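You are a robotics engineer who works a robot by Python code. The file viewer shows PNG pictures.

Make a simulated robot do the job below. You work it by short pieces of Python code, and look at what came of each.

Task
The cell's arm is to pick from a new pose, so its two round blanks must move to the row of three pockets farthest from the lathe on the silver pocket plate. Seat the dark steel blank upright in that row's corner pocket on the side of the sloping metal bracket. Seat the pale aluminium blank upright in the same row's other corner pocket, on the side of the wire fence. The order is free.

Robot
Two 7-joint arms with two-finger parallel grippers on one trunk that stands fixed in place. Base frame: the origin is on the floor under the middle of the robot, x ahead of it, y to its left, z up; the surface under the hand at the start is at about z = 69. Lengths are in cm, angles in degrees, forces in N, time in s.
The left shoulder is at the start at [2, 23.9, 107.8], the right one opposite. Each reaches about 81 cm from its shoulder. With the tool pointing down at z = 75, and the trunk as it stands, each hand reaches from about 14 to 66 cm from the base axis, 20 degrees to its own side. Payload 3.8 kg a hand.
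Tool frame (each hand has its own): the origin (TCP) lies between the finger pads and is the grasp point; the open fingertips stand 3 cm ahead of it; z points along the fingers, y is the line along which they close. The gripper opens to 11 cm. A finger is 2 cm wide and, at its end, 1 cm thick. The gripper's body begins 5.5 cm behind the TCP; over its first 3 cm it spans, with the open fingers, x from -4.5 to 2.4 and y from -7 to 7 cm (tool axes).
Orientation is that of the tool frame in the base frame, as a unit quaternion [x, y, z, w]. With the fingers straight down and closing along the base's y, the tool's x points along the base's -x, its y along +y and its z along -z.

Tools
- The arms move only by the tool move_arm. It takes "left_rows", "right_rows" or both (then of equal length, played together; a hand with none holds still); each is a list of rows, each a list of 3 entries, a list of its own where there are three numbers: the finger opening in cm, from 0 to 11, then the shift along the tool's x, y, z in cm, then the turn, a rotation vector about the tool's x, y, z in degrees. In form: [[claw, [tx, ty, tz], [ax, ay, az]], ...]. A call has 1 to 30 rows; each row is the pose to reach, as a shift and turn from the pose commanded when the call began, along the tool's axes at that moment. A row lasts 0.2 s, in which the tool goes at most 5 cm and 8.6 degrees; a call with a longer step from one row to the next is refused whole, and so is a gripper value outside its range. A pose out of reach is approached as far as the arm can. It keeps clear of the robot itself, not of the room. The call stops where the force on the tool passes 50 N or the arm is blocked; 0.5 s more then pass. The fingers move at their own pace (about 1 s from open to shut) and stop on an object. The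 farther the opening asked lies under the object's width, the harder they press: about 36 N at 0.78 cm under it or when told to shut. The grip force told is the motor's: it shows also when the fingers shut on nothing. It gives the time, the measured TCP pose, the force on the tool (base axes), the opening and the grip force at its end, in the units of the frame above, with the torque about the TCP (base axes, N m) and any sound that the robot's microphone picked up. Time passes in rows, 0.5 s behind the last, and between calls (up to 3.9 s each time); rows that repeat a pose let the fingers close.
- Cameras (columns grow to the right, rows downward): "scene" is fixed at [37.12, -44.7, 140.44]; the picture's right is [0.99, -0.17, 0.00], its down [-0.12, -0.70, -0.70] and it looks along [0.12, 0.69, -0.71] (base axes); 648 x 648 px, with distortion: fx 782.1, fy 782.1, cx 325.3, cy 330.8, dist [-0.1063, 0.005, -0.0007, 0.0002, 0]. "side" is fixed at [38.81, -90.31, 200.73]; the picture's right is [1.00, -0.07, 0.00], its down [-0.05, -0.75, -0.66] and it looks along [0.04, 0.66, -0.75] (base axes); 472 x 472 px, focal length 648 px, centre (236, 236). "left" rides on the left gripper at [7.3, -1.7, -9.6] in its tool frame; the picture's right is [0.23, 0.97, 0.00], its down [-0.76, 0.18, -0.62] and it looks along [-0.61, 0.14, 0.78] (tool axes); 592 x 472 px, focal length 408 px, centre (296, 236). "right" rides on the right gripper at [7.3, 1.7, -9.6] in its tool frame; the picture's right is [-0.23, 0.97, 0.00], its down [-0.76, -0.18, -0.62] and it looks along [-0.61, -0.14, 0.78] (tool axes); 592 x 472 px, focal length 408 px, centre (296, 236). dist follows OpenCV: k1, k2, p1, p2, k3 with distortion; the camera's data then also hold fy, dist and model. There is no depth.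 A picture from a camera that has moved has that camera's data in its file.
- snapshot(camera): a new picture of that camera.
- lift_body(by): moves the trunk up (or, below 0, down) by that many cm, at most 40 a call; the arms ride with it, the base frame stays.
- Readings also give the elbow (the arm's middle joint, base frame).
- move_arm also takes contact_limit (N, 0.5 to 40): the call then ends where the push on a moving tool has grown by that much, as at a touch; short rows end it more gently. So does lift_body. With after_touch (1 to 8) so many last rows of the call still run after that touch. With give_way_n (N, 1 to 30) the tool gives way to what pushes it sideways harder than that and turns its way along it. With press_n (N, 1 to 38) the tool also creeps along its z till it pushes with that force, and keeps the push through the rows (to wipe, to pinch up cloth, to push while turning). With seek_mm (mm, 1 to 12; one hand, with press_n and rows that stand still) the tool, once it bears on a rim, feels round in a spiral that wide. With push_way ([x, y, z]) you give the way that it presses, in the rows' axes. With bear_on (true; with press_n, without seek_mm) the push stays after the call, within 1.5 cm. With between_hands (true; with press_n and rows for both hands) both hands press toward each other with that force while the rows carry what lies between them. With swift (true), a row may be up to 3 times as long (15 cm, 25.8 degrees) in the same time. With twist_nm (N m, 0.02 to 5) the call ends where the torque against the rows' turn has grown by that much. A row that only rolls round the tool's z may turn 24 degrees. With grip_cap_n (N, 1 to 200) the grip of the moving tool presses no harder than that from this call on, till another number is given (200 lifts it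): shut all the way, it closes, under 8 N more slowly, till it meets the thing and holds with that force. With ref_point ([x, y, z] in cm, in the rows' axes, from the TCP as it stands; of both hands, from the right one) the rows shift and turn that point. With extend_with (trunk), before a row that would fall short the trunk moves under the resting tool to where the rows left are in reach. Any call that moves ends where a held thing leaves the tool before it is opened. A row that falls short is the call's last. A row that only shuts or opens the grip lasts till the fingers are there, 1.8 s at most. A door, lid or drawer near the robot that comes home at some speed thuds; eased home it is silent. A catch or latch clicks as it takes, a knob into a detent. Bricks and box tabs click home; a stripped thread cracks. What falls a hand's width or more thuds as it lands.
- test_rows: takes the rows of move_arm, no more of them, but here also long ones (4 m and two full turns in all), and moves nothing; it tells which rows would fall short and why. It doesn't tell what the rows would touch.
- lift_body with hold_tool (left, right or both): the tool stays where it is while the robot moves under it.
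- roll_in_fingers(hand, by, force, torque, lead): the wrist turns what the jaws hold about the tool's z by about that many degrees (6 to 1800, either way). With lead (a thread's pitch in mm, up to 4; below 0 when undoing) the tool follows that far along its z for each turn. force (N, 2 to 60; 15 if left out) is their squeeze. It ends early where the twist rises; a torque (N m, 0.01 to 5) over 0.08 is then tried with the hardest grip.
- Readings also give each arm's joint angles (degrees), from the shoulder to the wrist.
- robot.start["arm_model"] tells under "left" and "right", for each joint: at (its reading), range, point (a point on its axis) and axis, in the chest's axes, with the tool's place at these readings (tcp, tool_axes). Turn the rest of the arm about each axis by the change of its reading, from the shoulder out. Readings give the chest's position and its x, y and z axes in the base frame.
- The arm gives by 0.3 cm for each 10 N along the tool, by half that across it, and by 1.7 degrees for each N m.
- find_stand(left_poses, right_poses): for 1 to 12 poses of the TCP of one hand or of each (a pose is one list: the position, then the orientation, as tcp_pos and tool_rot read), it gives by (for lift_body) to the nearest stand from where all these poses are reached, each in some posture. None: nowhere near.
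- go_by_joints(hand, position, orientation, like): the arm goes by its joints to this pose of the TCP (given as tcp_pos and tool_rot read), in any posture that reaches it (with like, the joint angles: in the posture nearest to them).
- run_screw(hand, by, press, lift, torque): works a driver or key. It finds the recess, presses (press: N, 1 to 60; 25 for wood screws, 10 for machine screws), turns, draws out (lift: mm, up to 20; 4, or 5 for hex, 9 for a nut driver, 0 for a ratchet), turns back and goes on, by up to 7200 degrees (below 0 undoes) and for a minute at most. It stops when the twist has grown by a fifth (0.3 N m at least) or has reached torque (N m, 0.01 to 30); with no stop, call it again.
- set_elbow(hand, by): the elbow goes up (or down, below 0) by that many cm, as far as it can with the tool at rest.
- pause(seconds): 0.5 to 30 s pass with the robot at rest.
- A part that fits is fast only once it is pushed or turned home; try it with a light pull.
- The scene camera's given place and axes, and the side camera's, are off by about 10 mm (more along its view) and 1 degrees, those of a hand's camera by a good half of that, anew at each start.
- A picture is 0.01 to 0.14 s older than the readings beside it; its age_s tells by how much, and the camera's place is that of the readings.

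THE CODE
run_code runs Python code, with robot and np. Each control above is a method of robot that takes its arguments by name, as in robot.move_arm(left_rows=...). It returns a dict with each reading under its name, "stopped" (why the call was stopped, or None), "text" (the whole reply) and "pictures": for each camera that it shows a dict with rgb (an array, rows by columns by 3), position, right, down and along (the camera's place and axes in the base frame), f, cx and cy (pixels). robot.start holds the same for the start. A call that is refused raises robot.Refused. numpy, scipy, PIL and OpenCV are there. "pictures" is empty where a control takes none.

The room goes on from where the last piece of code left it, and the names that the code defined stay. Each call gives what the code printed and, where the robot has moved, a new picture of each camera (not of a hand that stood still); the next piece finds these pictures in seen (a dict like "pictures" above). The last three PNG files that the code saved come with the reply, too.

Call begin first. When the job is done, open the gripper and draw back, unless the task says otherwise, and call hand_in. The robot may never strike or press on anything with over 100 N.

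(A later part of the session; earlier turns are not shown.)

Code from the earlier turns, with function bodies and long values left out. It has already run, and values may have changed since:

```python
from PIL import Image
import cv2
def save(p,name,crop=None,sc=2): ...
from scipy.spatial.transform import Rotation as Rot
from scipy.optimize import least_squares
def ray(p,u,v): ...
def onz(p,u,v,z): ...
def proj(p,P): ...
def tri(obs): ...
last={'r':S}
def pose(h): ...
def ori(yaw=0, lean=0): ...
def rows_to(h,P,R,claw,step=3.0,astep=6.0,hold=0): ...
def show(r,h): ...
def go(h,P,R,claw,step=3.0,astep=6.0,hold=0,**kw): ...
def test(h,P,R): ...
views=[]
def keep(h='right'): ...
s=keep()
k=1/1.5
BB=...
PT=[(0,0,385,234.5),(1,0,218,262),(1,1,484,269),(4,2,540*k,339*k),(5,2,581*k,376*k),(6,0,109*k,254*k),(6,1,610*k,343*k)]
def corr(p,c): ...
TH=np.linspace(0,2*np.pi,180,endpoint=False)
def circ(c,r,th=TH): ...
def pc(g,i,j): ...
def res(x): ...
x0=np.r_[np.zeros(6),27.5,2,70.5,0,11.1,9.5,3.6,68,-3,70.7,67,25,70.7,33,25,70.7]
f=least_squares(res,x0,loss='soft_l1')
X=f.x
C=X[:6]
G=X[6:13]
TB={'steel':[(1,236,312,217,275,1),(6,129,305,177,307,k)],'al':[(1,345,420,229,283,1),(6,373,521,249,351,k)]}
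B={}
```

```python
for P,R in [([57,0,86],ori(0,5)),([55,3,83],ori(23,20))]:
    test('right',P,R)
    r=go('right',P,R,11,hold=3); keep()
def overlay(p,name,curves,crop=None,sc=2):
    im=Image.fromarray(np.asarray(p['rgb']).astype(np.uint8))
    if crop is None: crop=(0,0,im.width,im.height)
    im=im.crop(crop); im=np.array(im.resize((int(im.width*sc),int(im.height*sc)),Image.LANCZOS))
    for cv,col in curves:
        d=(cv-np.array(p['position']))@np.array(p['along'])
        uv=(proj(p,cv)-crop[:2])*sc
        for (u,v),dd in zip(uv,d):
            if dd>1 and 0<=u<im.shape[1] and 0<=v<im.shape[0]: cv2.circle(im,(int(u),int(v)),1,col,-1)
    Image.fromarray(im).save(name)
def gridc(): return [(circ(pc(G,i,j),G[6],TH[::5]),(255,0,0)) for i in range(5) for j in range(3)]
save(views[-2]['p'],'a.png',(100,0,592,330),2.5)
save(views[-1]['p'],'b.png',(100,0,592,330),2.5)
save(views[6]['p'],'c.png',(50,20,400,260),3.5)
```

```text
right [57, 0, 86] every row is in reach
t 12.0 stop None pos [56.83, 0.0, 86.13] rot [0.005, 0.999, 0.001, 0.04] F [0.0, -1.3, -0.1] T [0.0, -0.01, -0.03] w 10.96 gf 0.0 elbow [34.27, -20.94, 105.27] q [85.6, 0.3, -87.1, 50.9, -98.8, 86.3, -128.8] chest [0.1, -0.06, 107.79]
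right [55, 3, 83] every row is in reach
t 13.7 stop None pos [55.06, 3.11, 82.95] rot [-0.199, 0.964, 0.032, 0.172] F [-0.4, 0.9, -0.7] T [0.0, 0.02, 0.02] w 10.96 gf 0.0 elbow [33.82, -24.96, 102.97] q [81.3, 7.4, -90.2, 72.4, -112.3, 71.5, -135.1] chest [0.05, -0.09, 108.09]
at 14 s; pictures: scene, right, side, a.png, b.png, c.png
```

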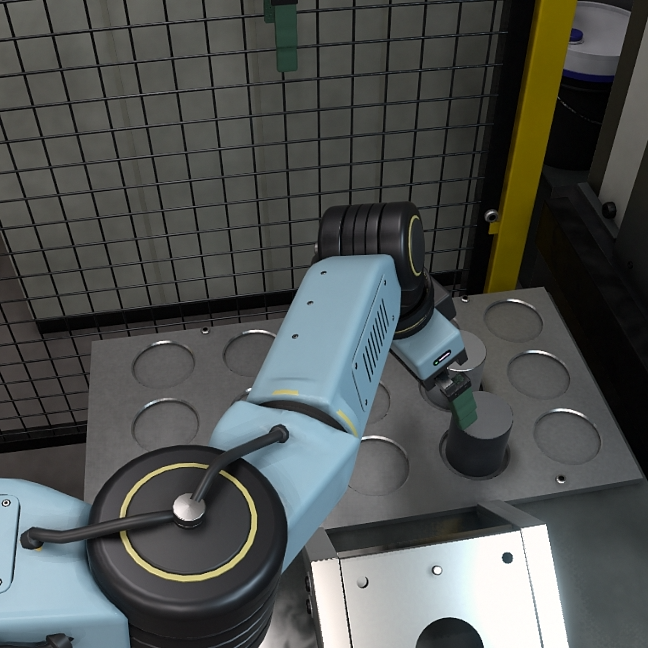

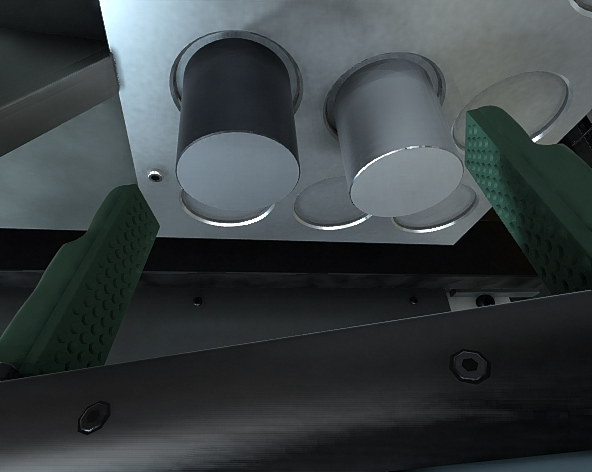

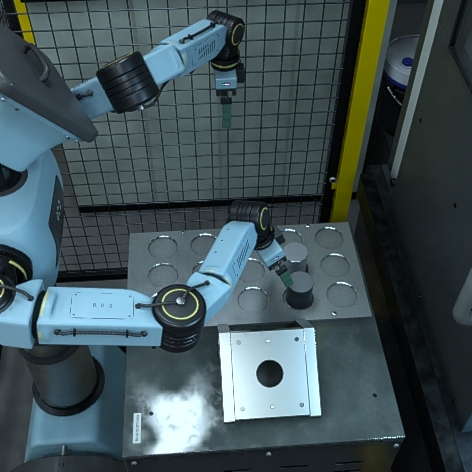

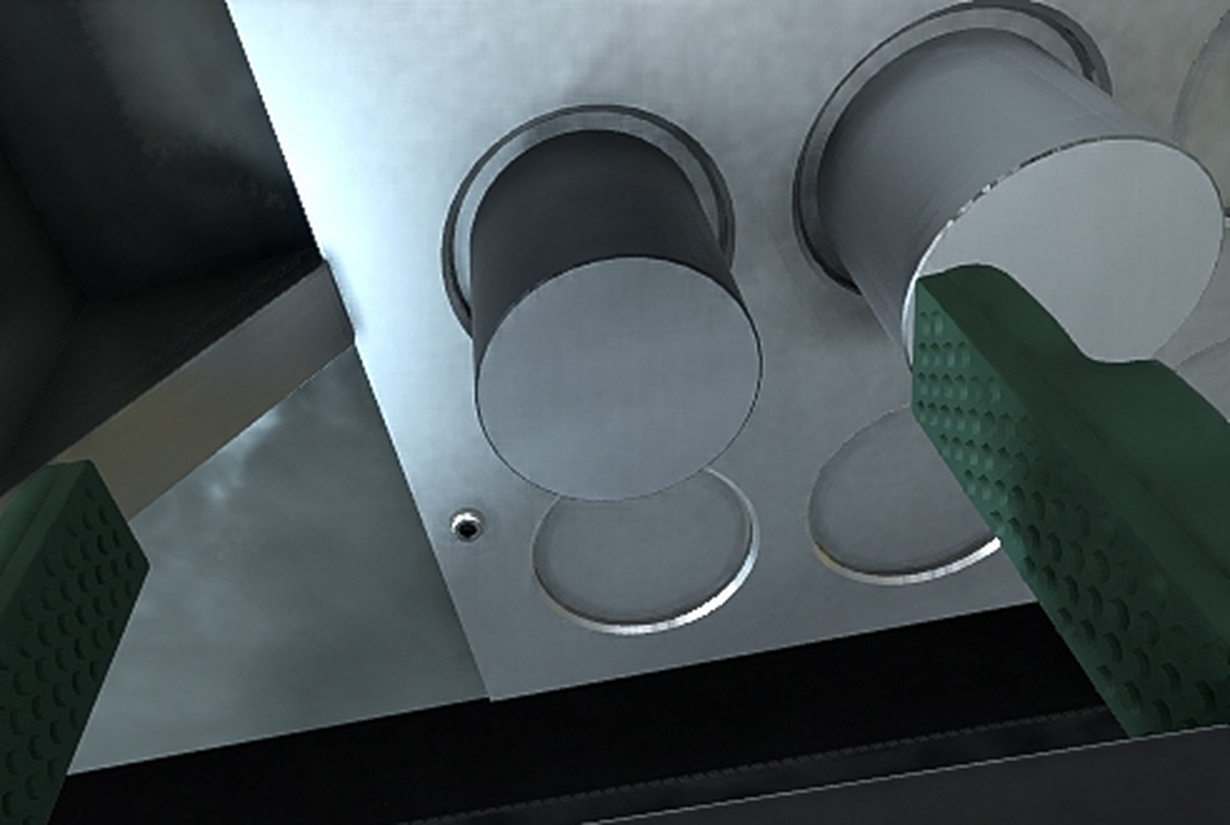

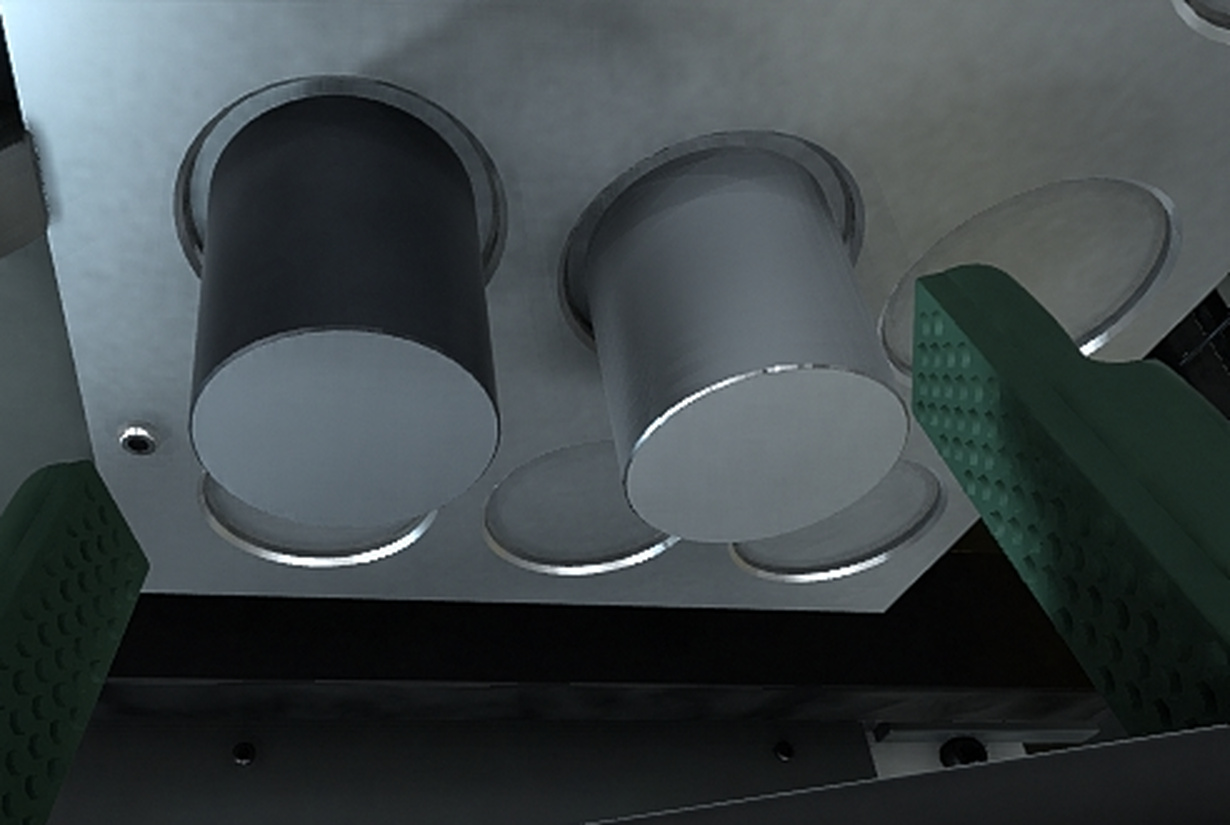

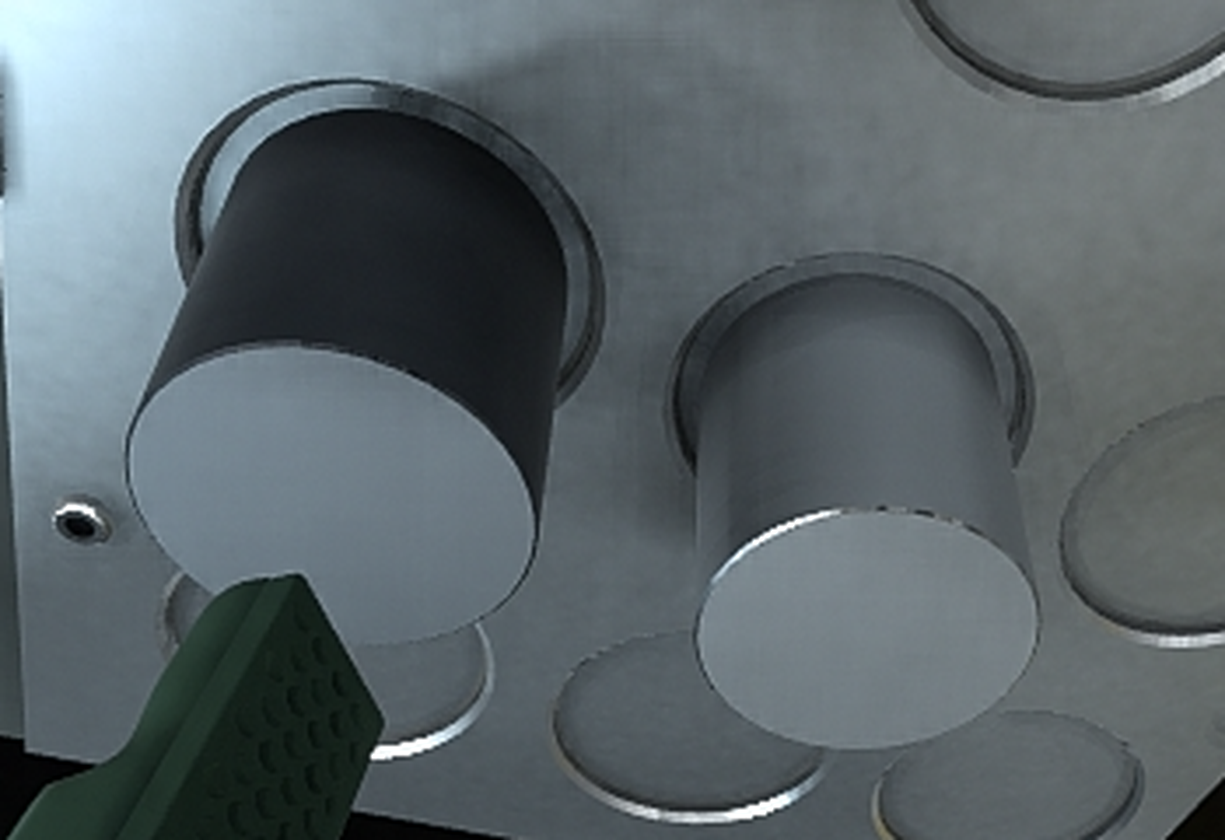

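```python
N=None
def bb(v,obj,vals,off=(0,0),s=1):
    return (v,obj,[None if x is None else x/s+off[0 if i<2 else 1] for i,x in enumerate(vals)])
OB=[bb(v,(i,j),[a,b,t,bo],(0,0),1/s) for v,i,j,a,b,t,bo,s in BB[:-1]]
o=(100,0)
OB+=[bb(7,'st',[475,763,255,501],o,2.5),bb(7,'sb',[N,N,130,N],o,2.5),bb(7,(3,0),[441,736,103,N],o,2.5),bb(7,(4,0),[531,760,N,635],o,2.5),bb(7,(3,1),[792,1112,N,N],o,2.5),
bb(7,'at',[901,1224,136,N],o,2.5),bb(7,'ab',[819,N,28,N],o,2.5),
bb(8,'st',[190,501,326,528],o,2.5),bb(8,'sb',[N,N,96,N],o,2.5),bb(8,(3,0),[172,508,74,N],o,2.5),bb(8,(3,1),[557,865,129,N],o,2.5),bb(8,'at',[623,910,363,543],o,2.5),bb(8,'ab',[N,N,148,N],o,2.5),
bb(8,(4,0),[N,N,N,568],o,2.5),bb(8,(4,1),[484,N,N,576],o,2.5),bb(8,(4,2),[N,947,N,583],o,2.5),bb(8,(3,2),[877,1182,177,N],o,2.5)]
o=(50,20)
OB+=[bb(6,'st',[125,541,341,646],o,3.5),bb(6,'sb',[N,N,110,N],o,3.5),bb(6,(3,0),[173,606,77,N],o,3.5),bb(6,(3,1),[664,1035,252,N],o,3.5),bb(6,'at',[695,1041,507,749],o,3.5),bb(6,'ab',[N,N,274,N],o,3.5),
bb(1,'st',[236,312,217,275]),bb(1,'at',[345,420,229,283])]
PT2=[p for p in PT if p[0]!=0]+[(7,0,100+466/2.5,526/2.5),(8,0,100+137/2.5,440/2.5)]
nv=9
def unpack(x): return x[:6],x[6:13],x[13:22].reshape(-1,3),x[22:26],x[26:30],x[30],x[31:].reshape(-1,6)
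def res(x):
    c,g,pts,s,a,dep,dv=unpack(x);o=[]
    cams=[corr(views[v]['p'],c+dv[v]) for v in range(len(dv))]
    for v,obj,vals in OB:
        if obj=='st': cv=circ(s[:3],s[3])
        elif obj=='at': cv=circ(a[:3],a[3])
        elif obj=='sb': cv=circ([s[0],s[1],g[2]-dep],s[3])
        elif obj=='ab': cv=circ([a[0],a[1],g[2]-dep],a[3])
        else: cv=circ(pc(g,*obj),g[6])
        uv=proj(cams[v],cv); m=[uv[:,0].min(),uv[:,0].max(),uv[:,1].min(),uv[:,1].max()]
        o+=[(mm-vv)/0.5 for mm,vv in zip(m,vals) if vv is not None]
    for v,n,u,w in PT2: o+=list((proj(cams[v],pts[n])[0]-[u,w])/0.6)
    o+=list(c[:3]/0.6)+list(c[3:]/0.5)+[(dep-0.3)/0.2]+list((dv/np.array([.15,.15,.15,.07,.07,.07])).ravel())
    return np.array(o)
x0=np.r_[X,62,2,75.5,3.1,62,11.3,75.5,3.1,0.3,np.zeros(6*nv)]
f=least_squares(res,x0,loss='soft_l1'); X2=f.x
np.set_printoptions(suppress=True,linewidth=160)
sd_=np.sqrt(np.diag(np.linalg.inv(f.jac.T@f.jac)))
for n,a,b in zip('c g pts s a dep dv'.split(),unpack(X2),unpack(sd_)): print(n,np.round(a,2),'' if n=='dv' else np.round(b,2))
print(np.sqrt(np.mean(f.fun**2)))
C,G,_,ST,AL,DEP,DV=unpack(X2)
for ij in [(0,0),(0,2),(3,0),(3,1)]: print(ij,pc(G,*ij).round(2))
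cs=gridc()+[(circ(b[:3],b[3],TH[::4]),(0,255,0)) for b in (ST,AL)]+[(circ([b[0],b[1],G[2]-DEP],b[3],TH[::4]),(0,255,255)) for b in (ST,AL)]
overlay(corr(views[8]['p'],C),'a.png',cs,(100,0,592,330),2.5)
overlay(corr(views[3]['p'],C),'b.png',cs,(100,0,592,330),2.5)
```

```text
c [-0.59  0.47  0.3  -0.22 -0.05  0.24] [0.13 0.19 0.17 0.14 0.22 0.22]
g [28.55  1.79 69.03  0.16 11.11  9.33  3.88] [0.13 0.11 0.37 0.2  0.05 0.05 0.02]
pts [[69.94 -3.54 69.3 ]
 [67.24 24.78 69.7 ]
 [33.91 25.12 69.2 ]] [[0.31 0.18 0.44]
 [0.71 0.68 0.85]
 [0.18 0.22 0.41]]
s [61.97  1.94 75.43  3.18] [0.16 0.16 0.33 0.02]
a [61.95 11.24 75.41  3.17] [0.17 0.19 0.33 0.02]
dep 0.47 0.11
dv [[-0.    0.   -0.    0.    0.   -0.  ]
 [-0.05  0.03 -0.01  0.01 -0.01  0.03]
 [ 0.04 -0.02 -0.08 -0.06 -0.04  0.01]
 [-0.04  0.02  0.01  0.01  0.01  0.  ]
 [-0.02  0.02  0.03  0.01  0.03 -0.02]
 [-0.03 -0.02  0.24  0.04  0.01 -0.02]
 [-0.04  0.   -0.02 -0.09  0.01  0.  ]
 [-0.01 -0.08 -0.02  0.04 -0.03 -0.03]
 [ 0.21  0.08 -0.02  0.    0.01  0.02]] 
1.0334867005074624
(0, 0) [28.55  1.79 69.03]
(0, 2) [28.5  20.45 69.03]
(3, 0) [61.89  1.89 69.03]
(3, 1) [61.87 11.21 69.03]
at 14 s; pictures: a.png, b.png
```

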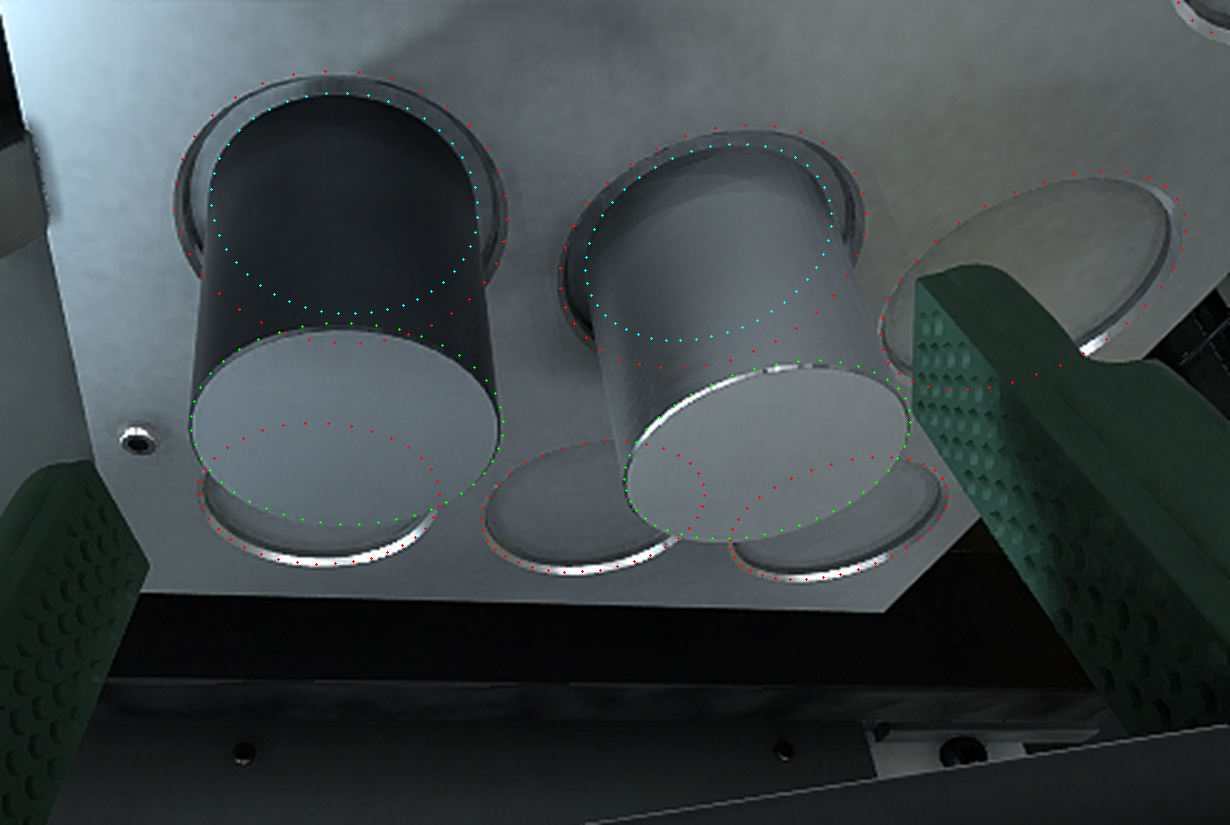

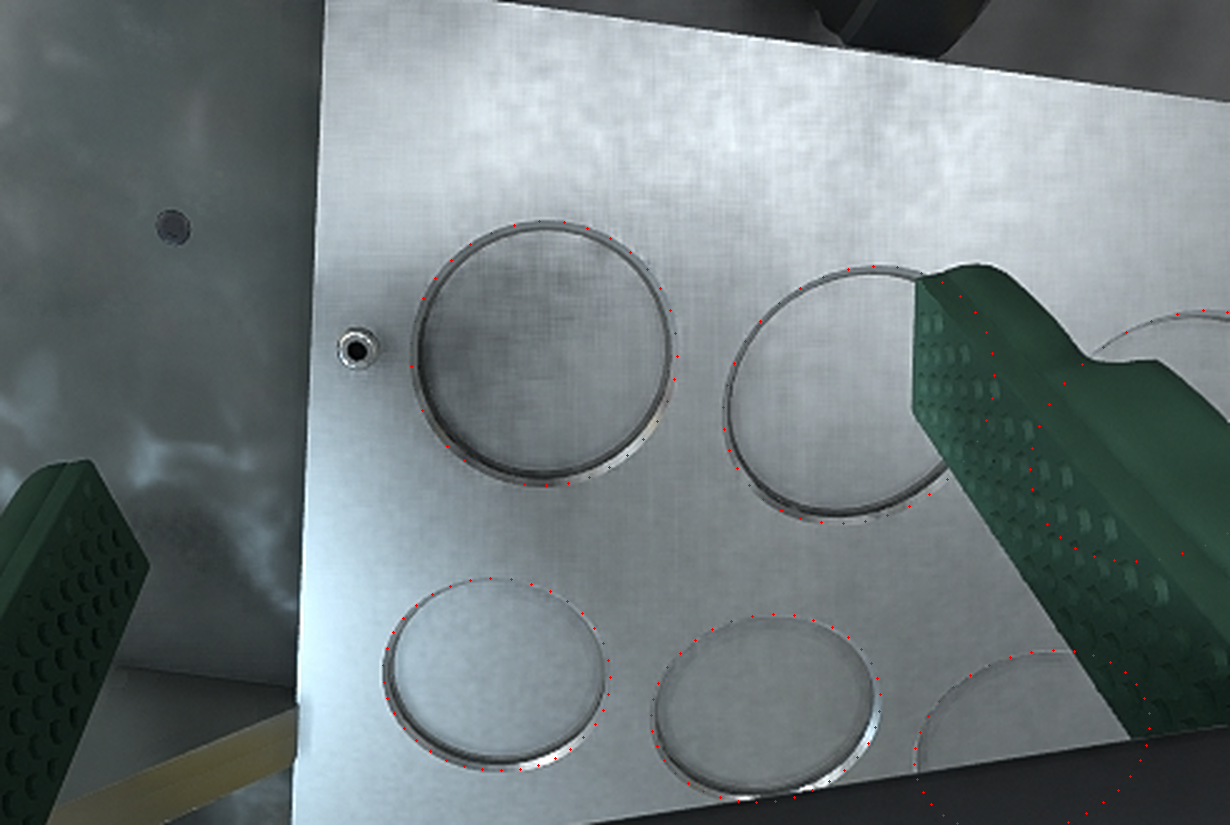

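```python
RS=ori(32,20)
test('right',[61.95,1.93,73.4],RS)
test('right',[61.95,1.93,81],RS)
r=go('right',[61.95,1.93,81],RS,8.4,step=2,hold=4); keep()
def finger_curves(P,R,w):
    out=[]
    for sgn in (1,-1):
        pts=[[x,sgn*(w/2+t),3] for x in np.linspace(-1,1,8) for t in (0,1)]+[[x,sgn*w/2,z] for x in (-1,1) for z in np.linspace(-2,3,12)]
        out.append((np.array(P)+R.apply(pts),(255,255,0)))
    return out
p,R=pose('right')
overlay(corr(views[-1]['p'],C),'a.png',cs+finger_curves(p,R,r['right_grip_width']),None,2)
```

```text
right [61.95, 1.93, 73.4] every row is in reach
right [61.95, 1.93, 81] every row is in reach
t 15.4 stop None pos [61.94, 1.94, 80.86] rot [-0.269, 0.947, 0.048, 0.168] F [0.1, -0.2, -0.5] T [-0.01, 0.0, 0.0] w 8.41 gf 0.1 elbow [33.53, -20.58, 102.16] q [79.3, -0.5, -87.6, 45.0, -104.5, 64.8, -164.6] chest [0.05, -0.08, 108.1]
at 15 s; pictures: scene, right, side, a.png
```

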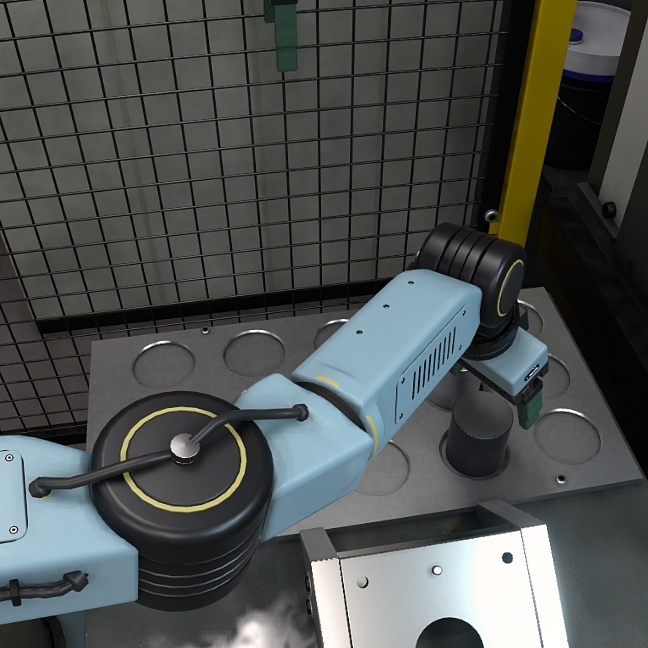

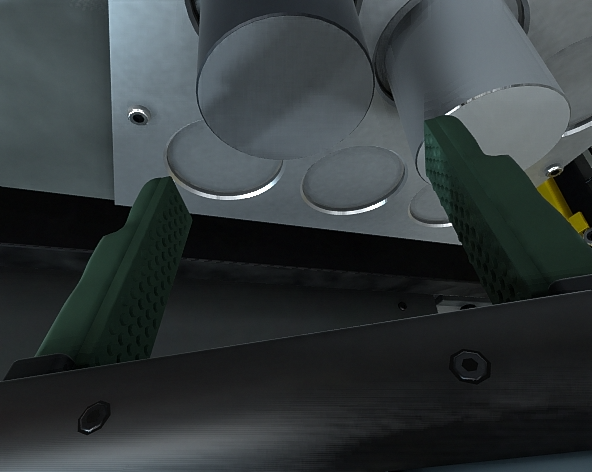

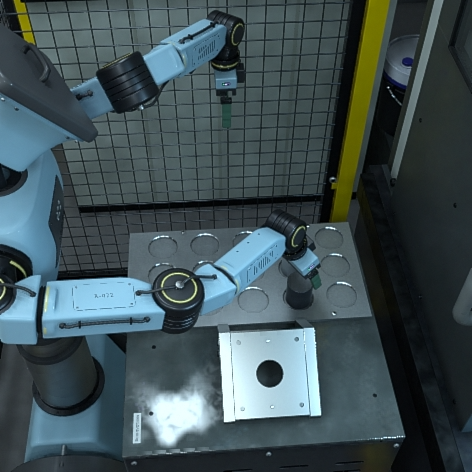

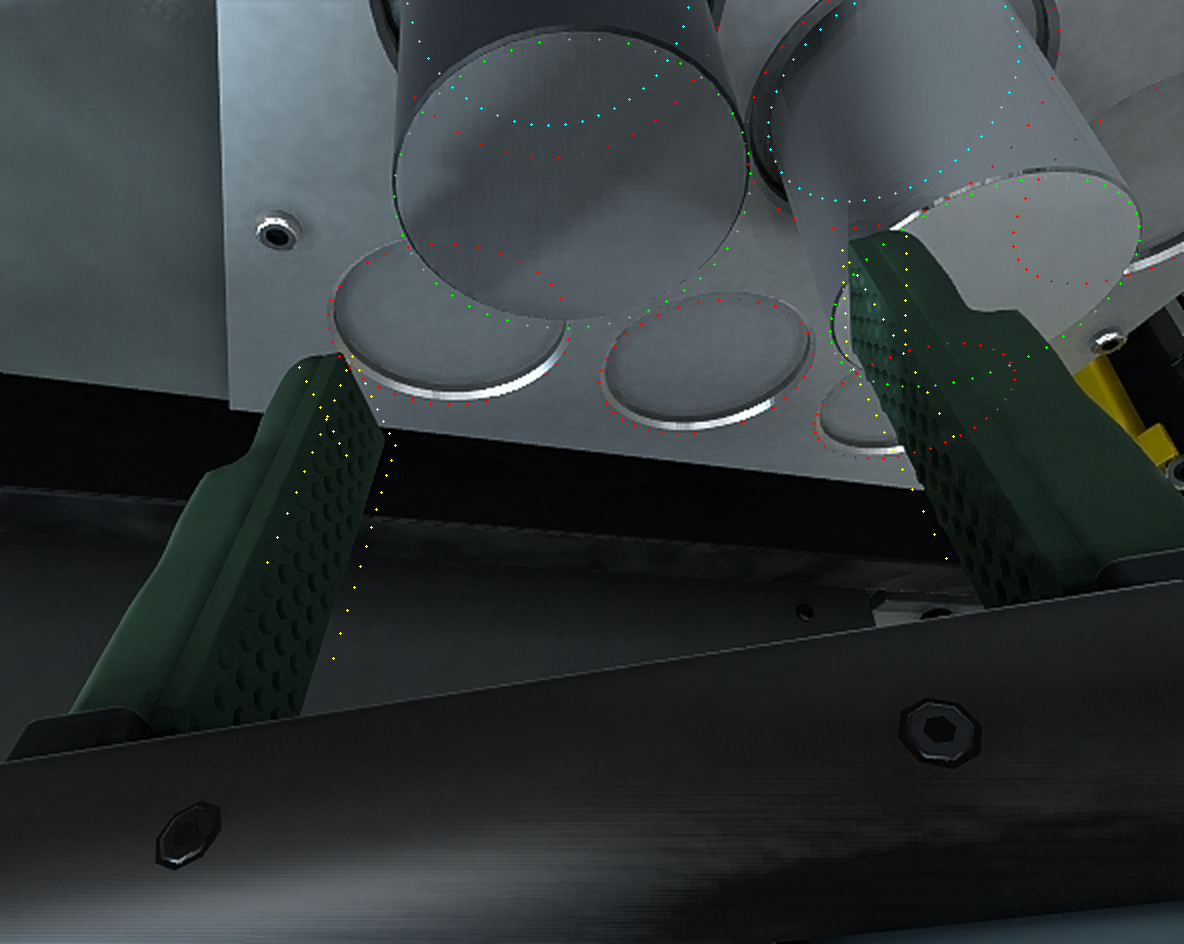

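```python
r=go('right',[61.88,1.90,73.5],RS,8.4,step=1.0,hold=3,contact_limit=5); keep()
p,R=pose('right')
print(r['text'])
overlay(corr(views[-1]['p'],C),'a.png',cs+finger_curves(p,R,r['right_grip_width']),None,2)
```

```text
t 19.1 stop None pos [61.88, 1.95, 73.46] rot [-0.273, 0.946, 0.049, 0.166] F [0.7, -0.3, -0.1] T [0.01, 0.03, 0.0] w 8.41 gf 0.1 elbow [32.56, -17.91, 98.68] q [72.6, -5.6, -88.9, 32.9, -104.8, 57.2, -171.3] chest [0.05, -0.08, 108.1]
clock: 19.1
left_tcp_pos: [46.09, 35.78, 103.94]
left_tool_rot: [0.0, 1.0, -0.001, 0.0]
left_force: [-0.4, 0.3, -0.3]
left_mean force: [-0.27, 0.2, 0.13]
left_ft_torque: [0.01, -0.02, -0.02]
left_grip_width: 10.98
left_gripper_force: 0.0
left_joint angles: [129.3, -23.5, 120.0, 89.7, -126.1, -80.5, -53.4]
left_elbow: [26.57, 13.47, 126.53]
right_tcp_pos: [61.88, 1.95, 73.46]
right_tool_rot: [-0.273, 0.946, 0.049, 0.166]
right_force: [0.7, -0.3, -0.1]
right_mean force: [0.03, -0.06, 0.13]
right_ft_torque: [0.01, 0.03, 0.0]
right_grip_width: 8.41
right_gripper_force: 0.1
right_joint angles: [72.6, -5.6, -88.9, 32.9, -104.8, 57.2, -171.3]
right_elbow: [32.56, -17.91, 98.68]
right joints allow a turn about the tool's z of: [350.0, 0.0]
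trunk travel left (down, up): [-17.5, 39.5]
chest position: [0.05, -0.08, 108.1]
chest axes: [[1.0, 0.0, 0.0], [0.0, 1.0, 0.0], [0.0, 0.0, 1.0]]
at 19 s; pictures: scene, right, side, a.png
```

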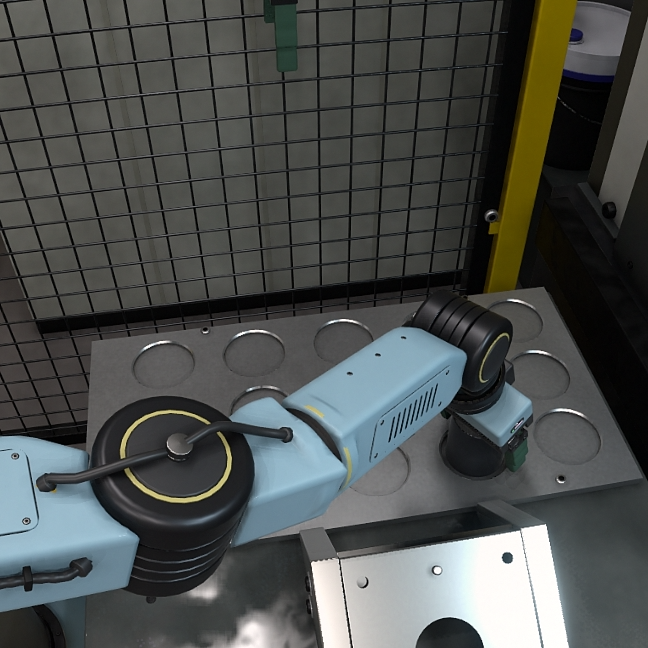

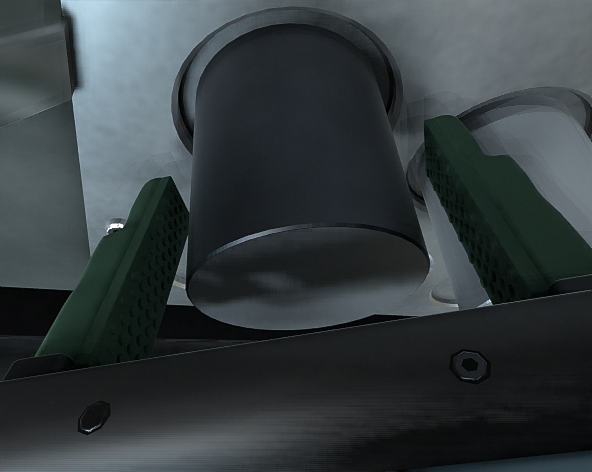

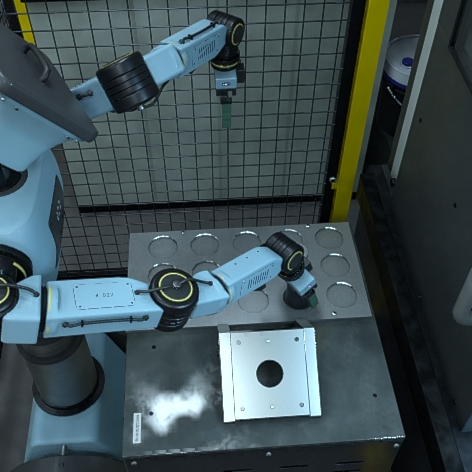

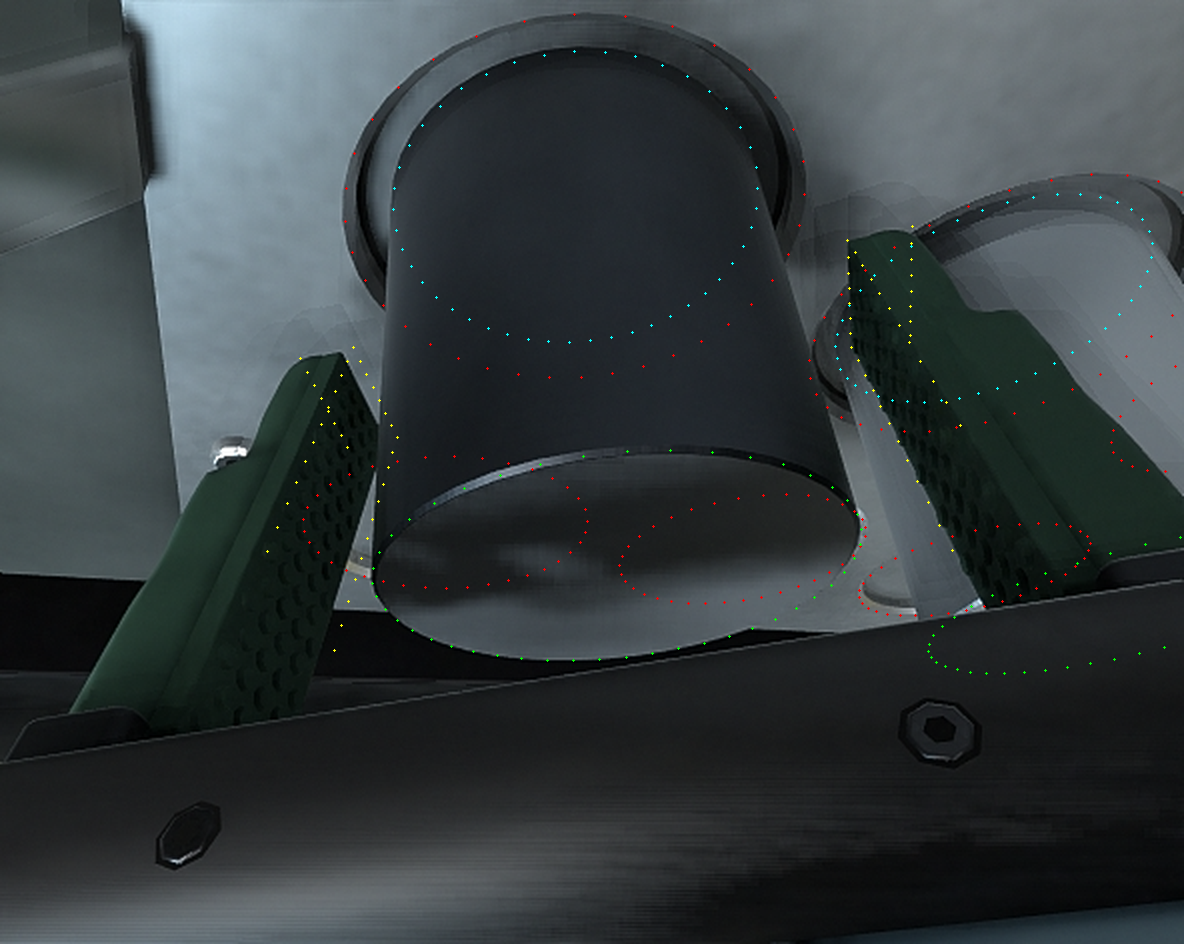

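```python
def still(h,claw,n=5,**kw):
    r=robot.move_arm(**{h+'_rows':[[claw,[0,0,0],[0,0,0]]]*n},**kw); last['r']=r; show(r,h); print('mean',r.get(h+'_mean force')); return r
def shift(h,d,claw,step=1.0,hold=3,R=None,**kw):
    p,_=pose(h); r=go(h,p+np.array(d,float),R,claw,step=step,hold=hold,**kw); print('mean',r.get(h+'_mean force')); return r
r=robot.move_arm(right_rows=[[w,[0,0,0],[0,0,0]] for w in (7.8,7.2,6.8,6.5,6.2,5.8,5.0,4.0,0,0,0)]); last['r']=r; show(r,'right'); print(r.get('right_mean force'))
keep(); GRASP_S=pose('right'); vi_gs=len(views)-1
overlay(corr(views[-1]['p'],C),'a.png',cs,None,2)
```

```text
t 21.8 stop None pos [61.87, 1.97, 73.47] rot [-0.273, 0.946, 0.048, 0.166] F [-0.4, 0.0, 0.3] T [0.01, -0.02, -0.04] w 6.34 gf 35.4 elbow [32.56, -17.91, 98.68] q [72.6, -5.6, -88.9, 33.0, -104.9, 57.2, -171.2] chest [0.05, -0.08, 108.09]
[-0.22, 0.21, -0.1]
at 22 s; pictures: scene, right, side, a.png
```

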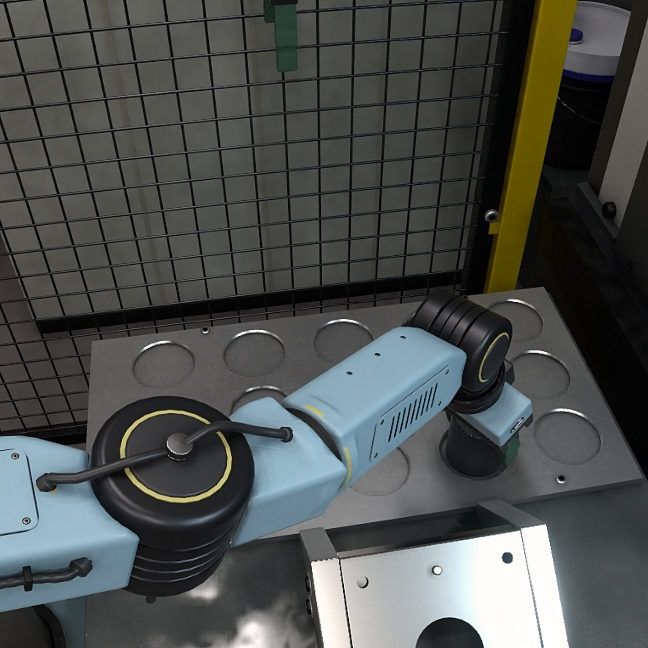

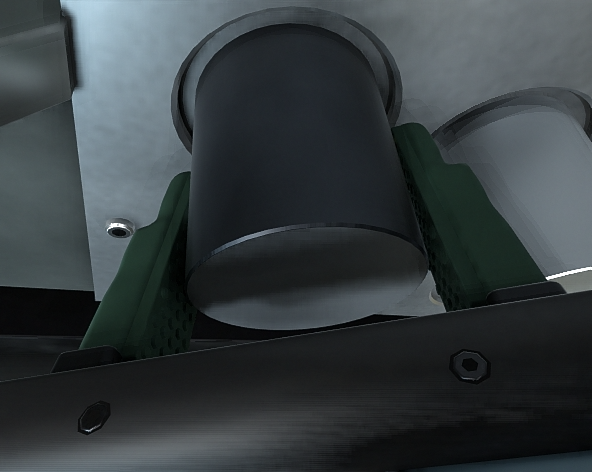

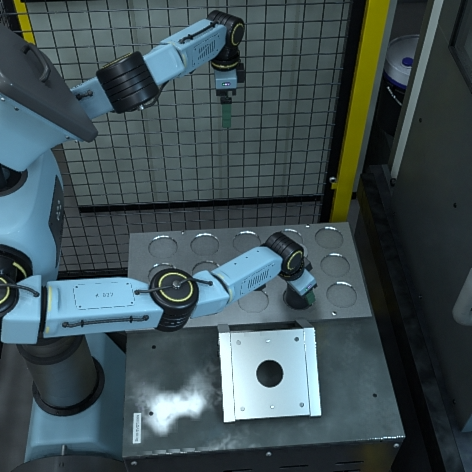

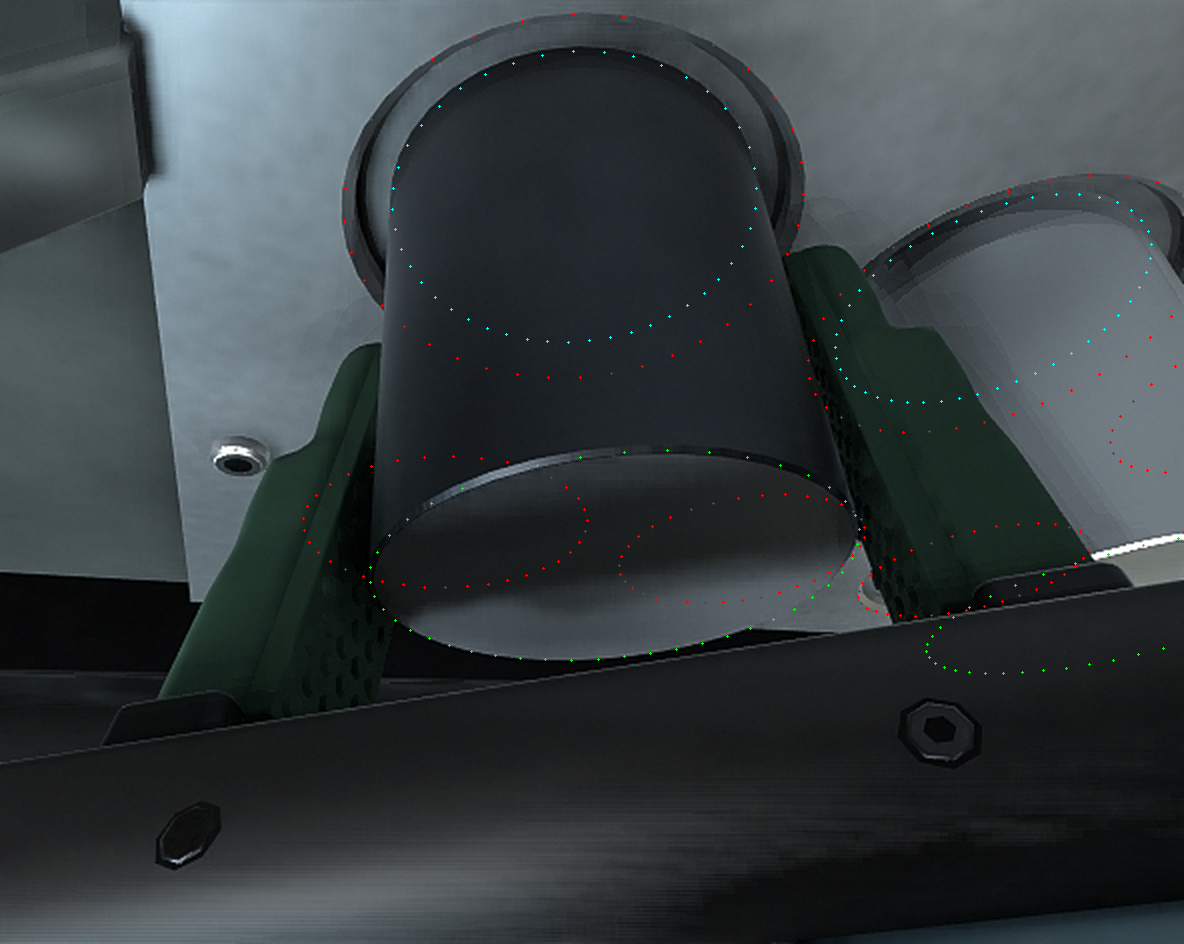

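```python
def inhand(b,gr):
    p0,R0=gr; top=R0.inv().apply(circ(b[:3],b[3],TH[::4])-p0); bot=R0.inv().apply(circ([b[0],b[1],G[2]-DEP],b[3],TH[::4])-p0)
    p,R=pose('right'); return [(p+R.apply(top),(0,255,0)),(p+R.apply(bot),(0,255,255))]
r=shift('right',[0,0,2.5],0,step=0.4,hold=4); keep()
overlay(corr(views[-1]['p'],C),'a.png',gridc()+inhand(ST,GRASP_S),None,2)
```

```text
t 24.5 stop None pos [62.11, 1.73, 76.07] rot [-0.272, 0.946, 0.047, 0.167] F [1.9, -2.3, 0.5] T [0.01, -0.04, 0.07] w 6.29 gf 35.4 elbow [33.14, -19.13, 99.88] q [75.2, -3.3, -88.9, 38.0, -104.9, 60.0, -168.4] chest [0.07, -0.1, 108.09]
mean [1.37, -1.51, 0.11]
at 25 s; pictures: scene, right, side, a.png
```

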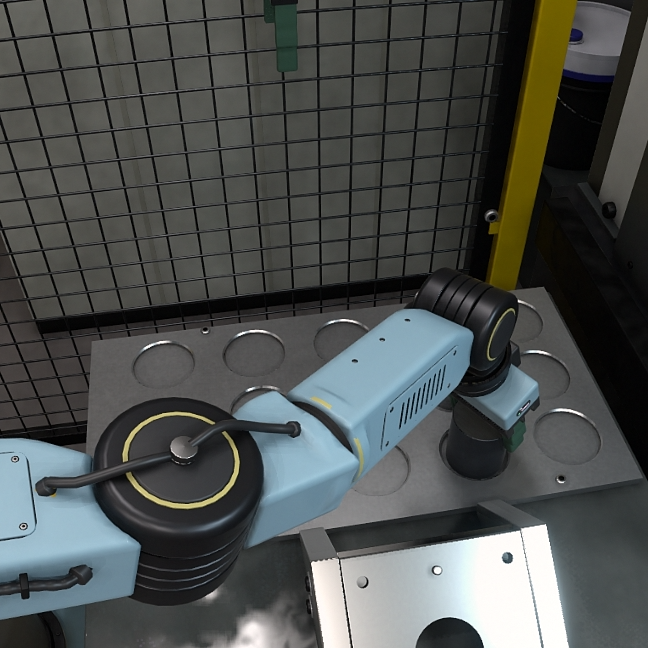

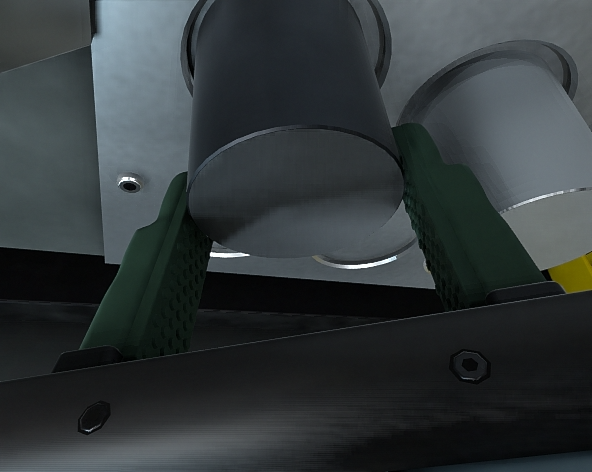

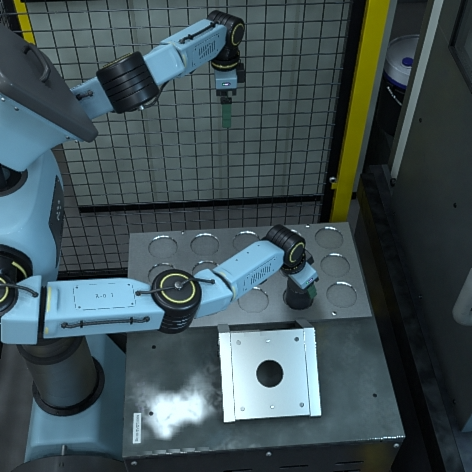

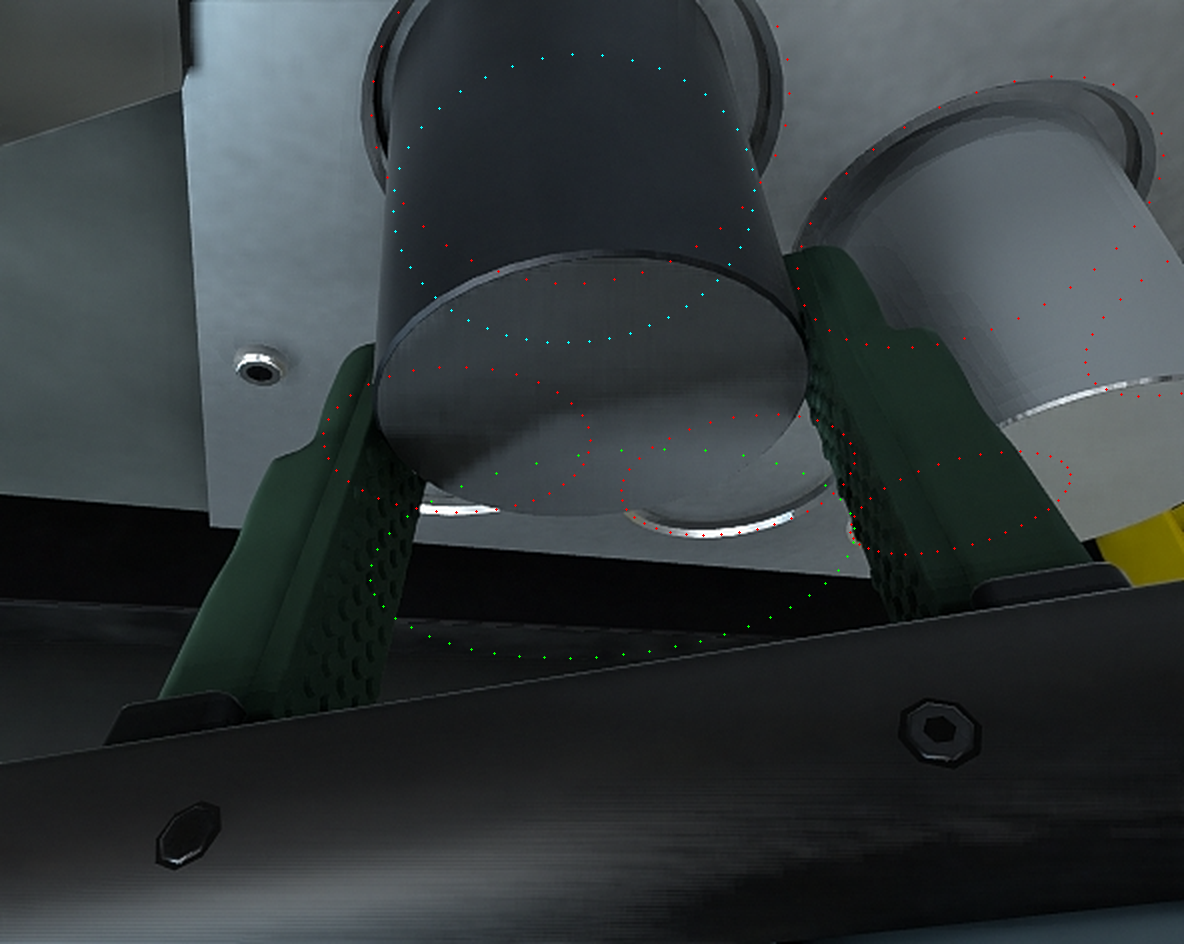

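```python
print(r['text'])
overlay(corr(views[-1]['p'],C),'a.png',cs,None,2)
save(seen['scene'],'b.png',(400,300,620,520),5)
save(seen['side'],'c.png',(250,210,370,330),8)
```

```text
clock: 24.5
left_tcp_pos: [46.11, 35.76, 103.94]
left_tool_rot: [0.0, 1.0, -0.001, 0.0]
left_force: [0.3, -0.3, -0.4]
left_mean force: [0.09, -0.04, -0.06]
left_ft_torque: [0.01, 0.0, -0.01]
left_grip_width: 10.98
left_gripper_force: 0.0
left_joint angles: [129.3, -23.6, 120.0, 89.7, -126.1, -80.5, -53.4]
left_elbow: [26.57, 13.47, 126.53]
right_tcp_pos: [62.11, 1.73, 76.07]
right_tool_rot: [-0.272, 0.946, 0.047, 0.167]
right_force: [1.9, -2.3, 0.5]
right_mean force: [1.37, -1.51, 0.11]
right_ft_torque: [0.01, -0.04, 0.07]
right_grip_width: 6.29
right_gripper_force: 35.4
right_joint angles: [75.2, -3.3, -88.9, 38.0, -104.9, 60.0, -168.4]
right_elbow: [33.14, -19.13, 99.88]
right joints allow a turn about the tool's z of: [350.0, 0.0]
trunk travel left (down, up): [-17.5, 39.5]
chest position: [0.07, -0.1, 108.09]
chest axes: [[1.0, 0.0, -0.0002], [0.0, 1.0, 0.0002], [0.0002, -0.0002, 1.0]]
at 25 s; pictures: a.png, b.png, c.png
```

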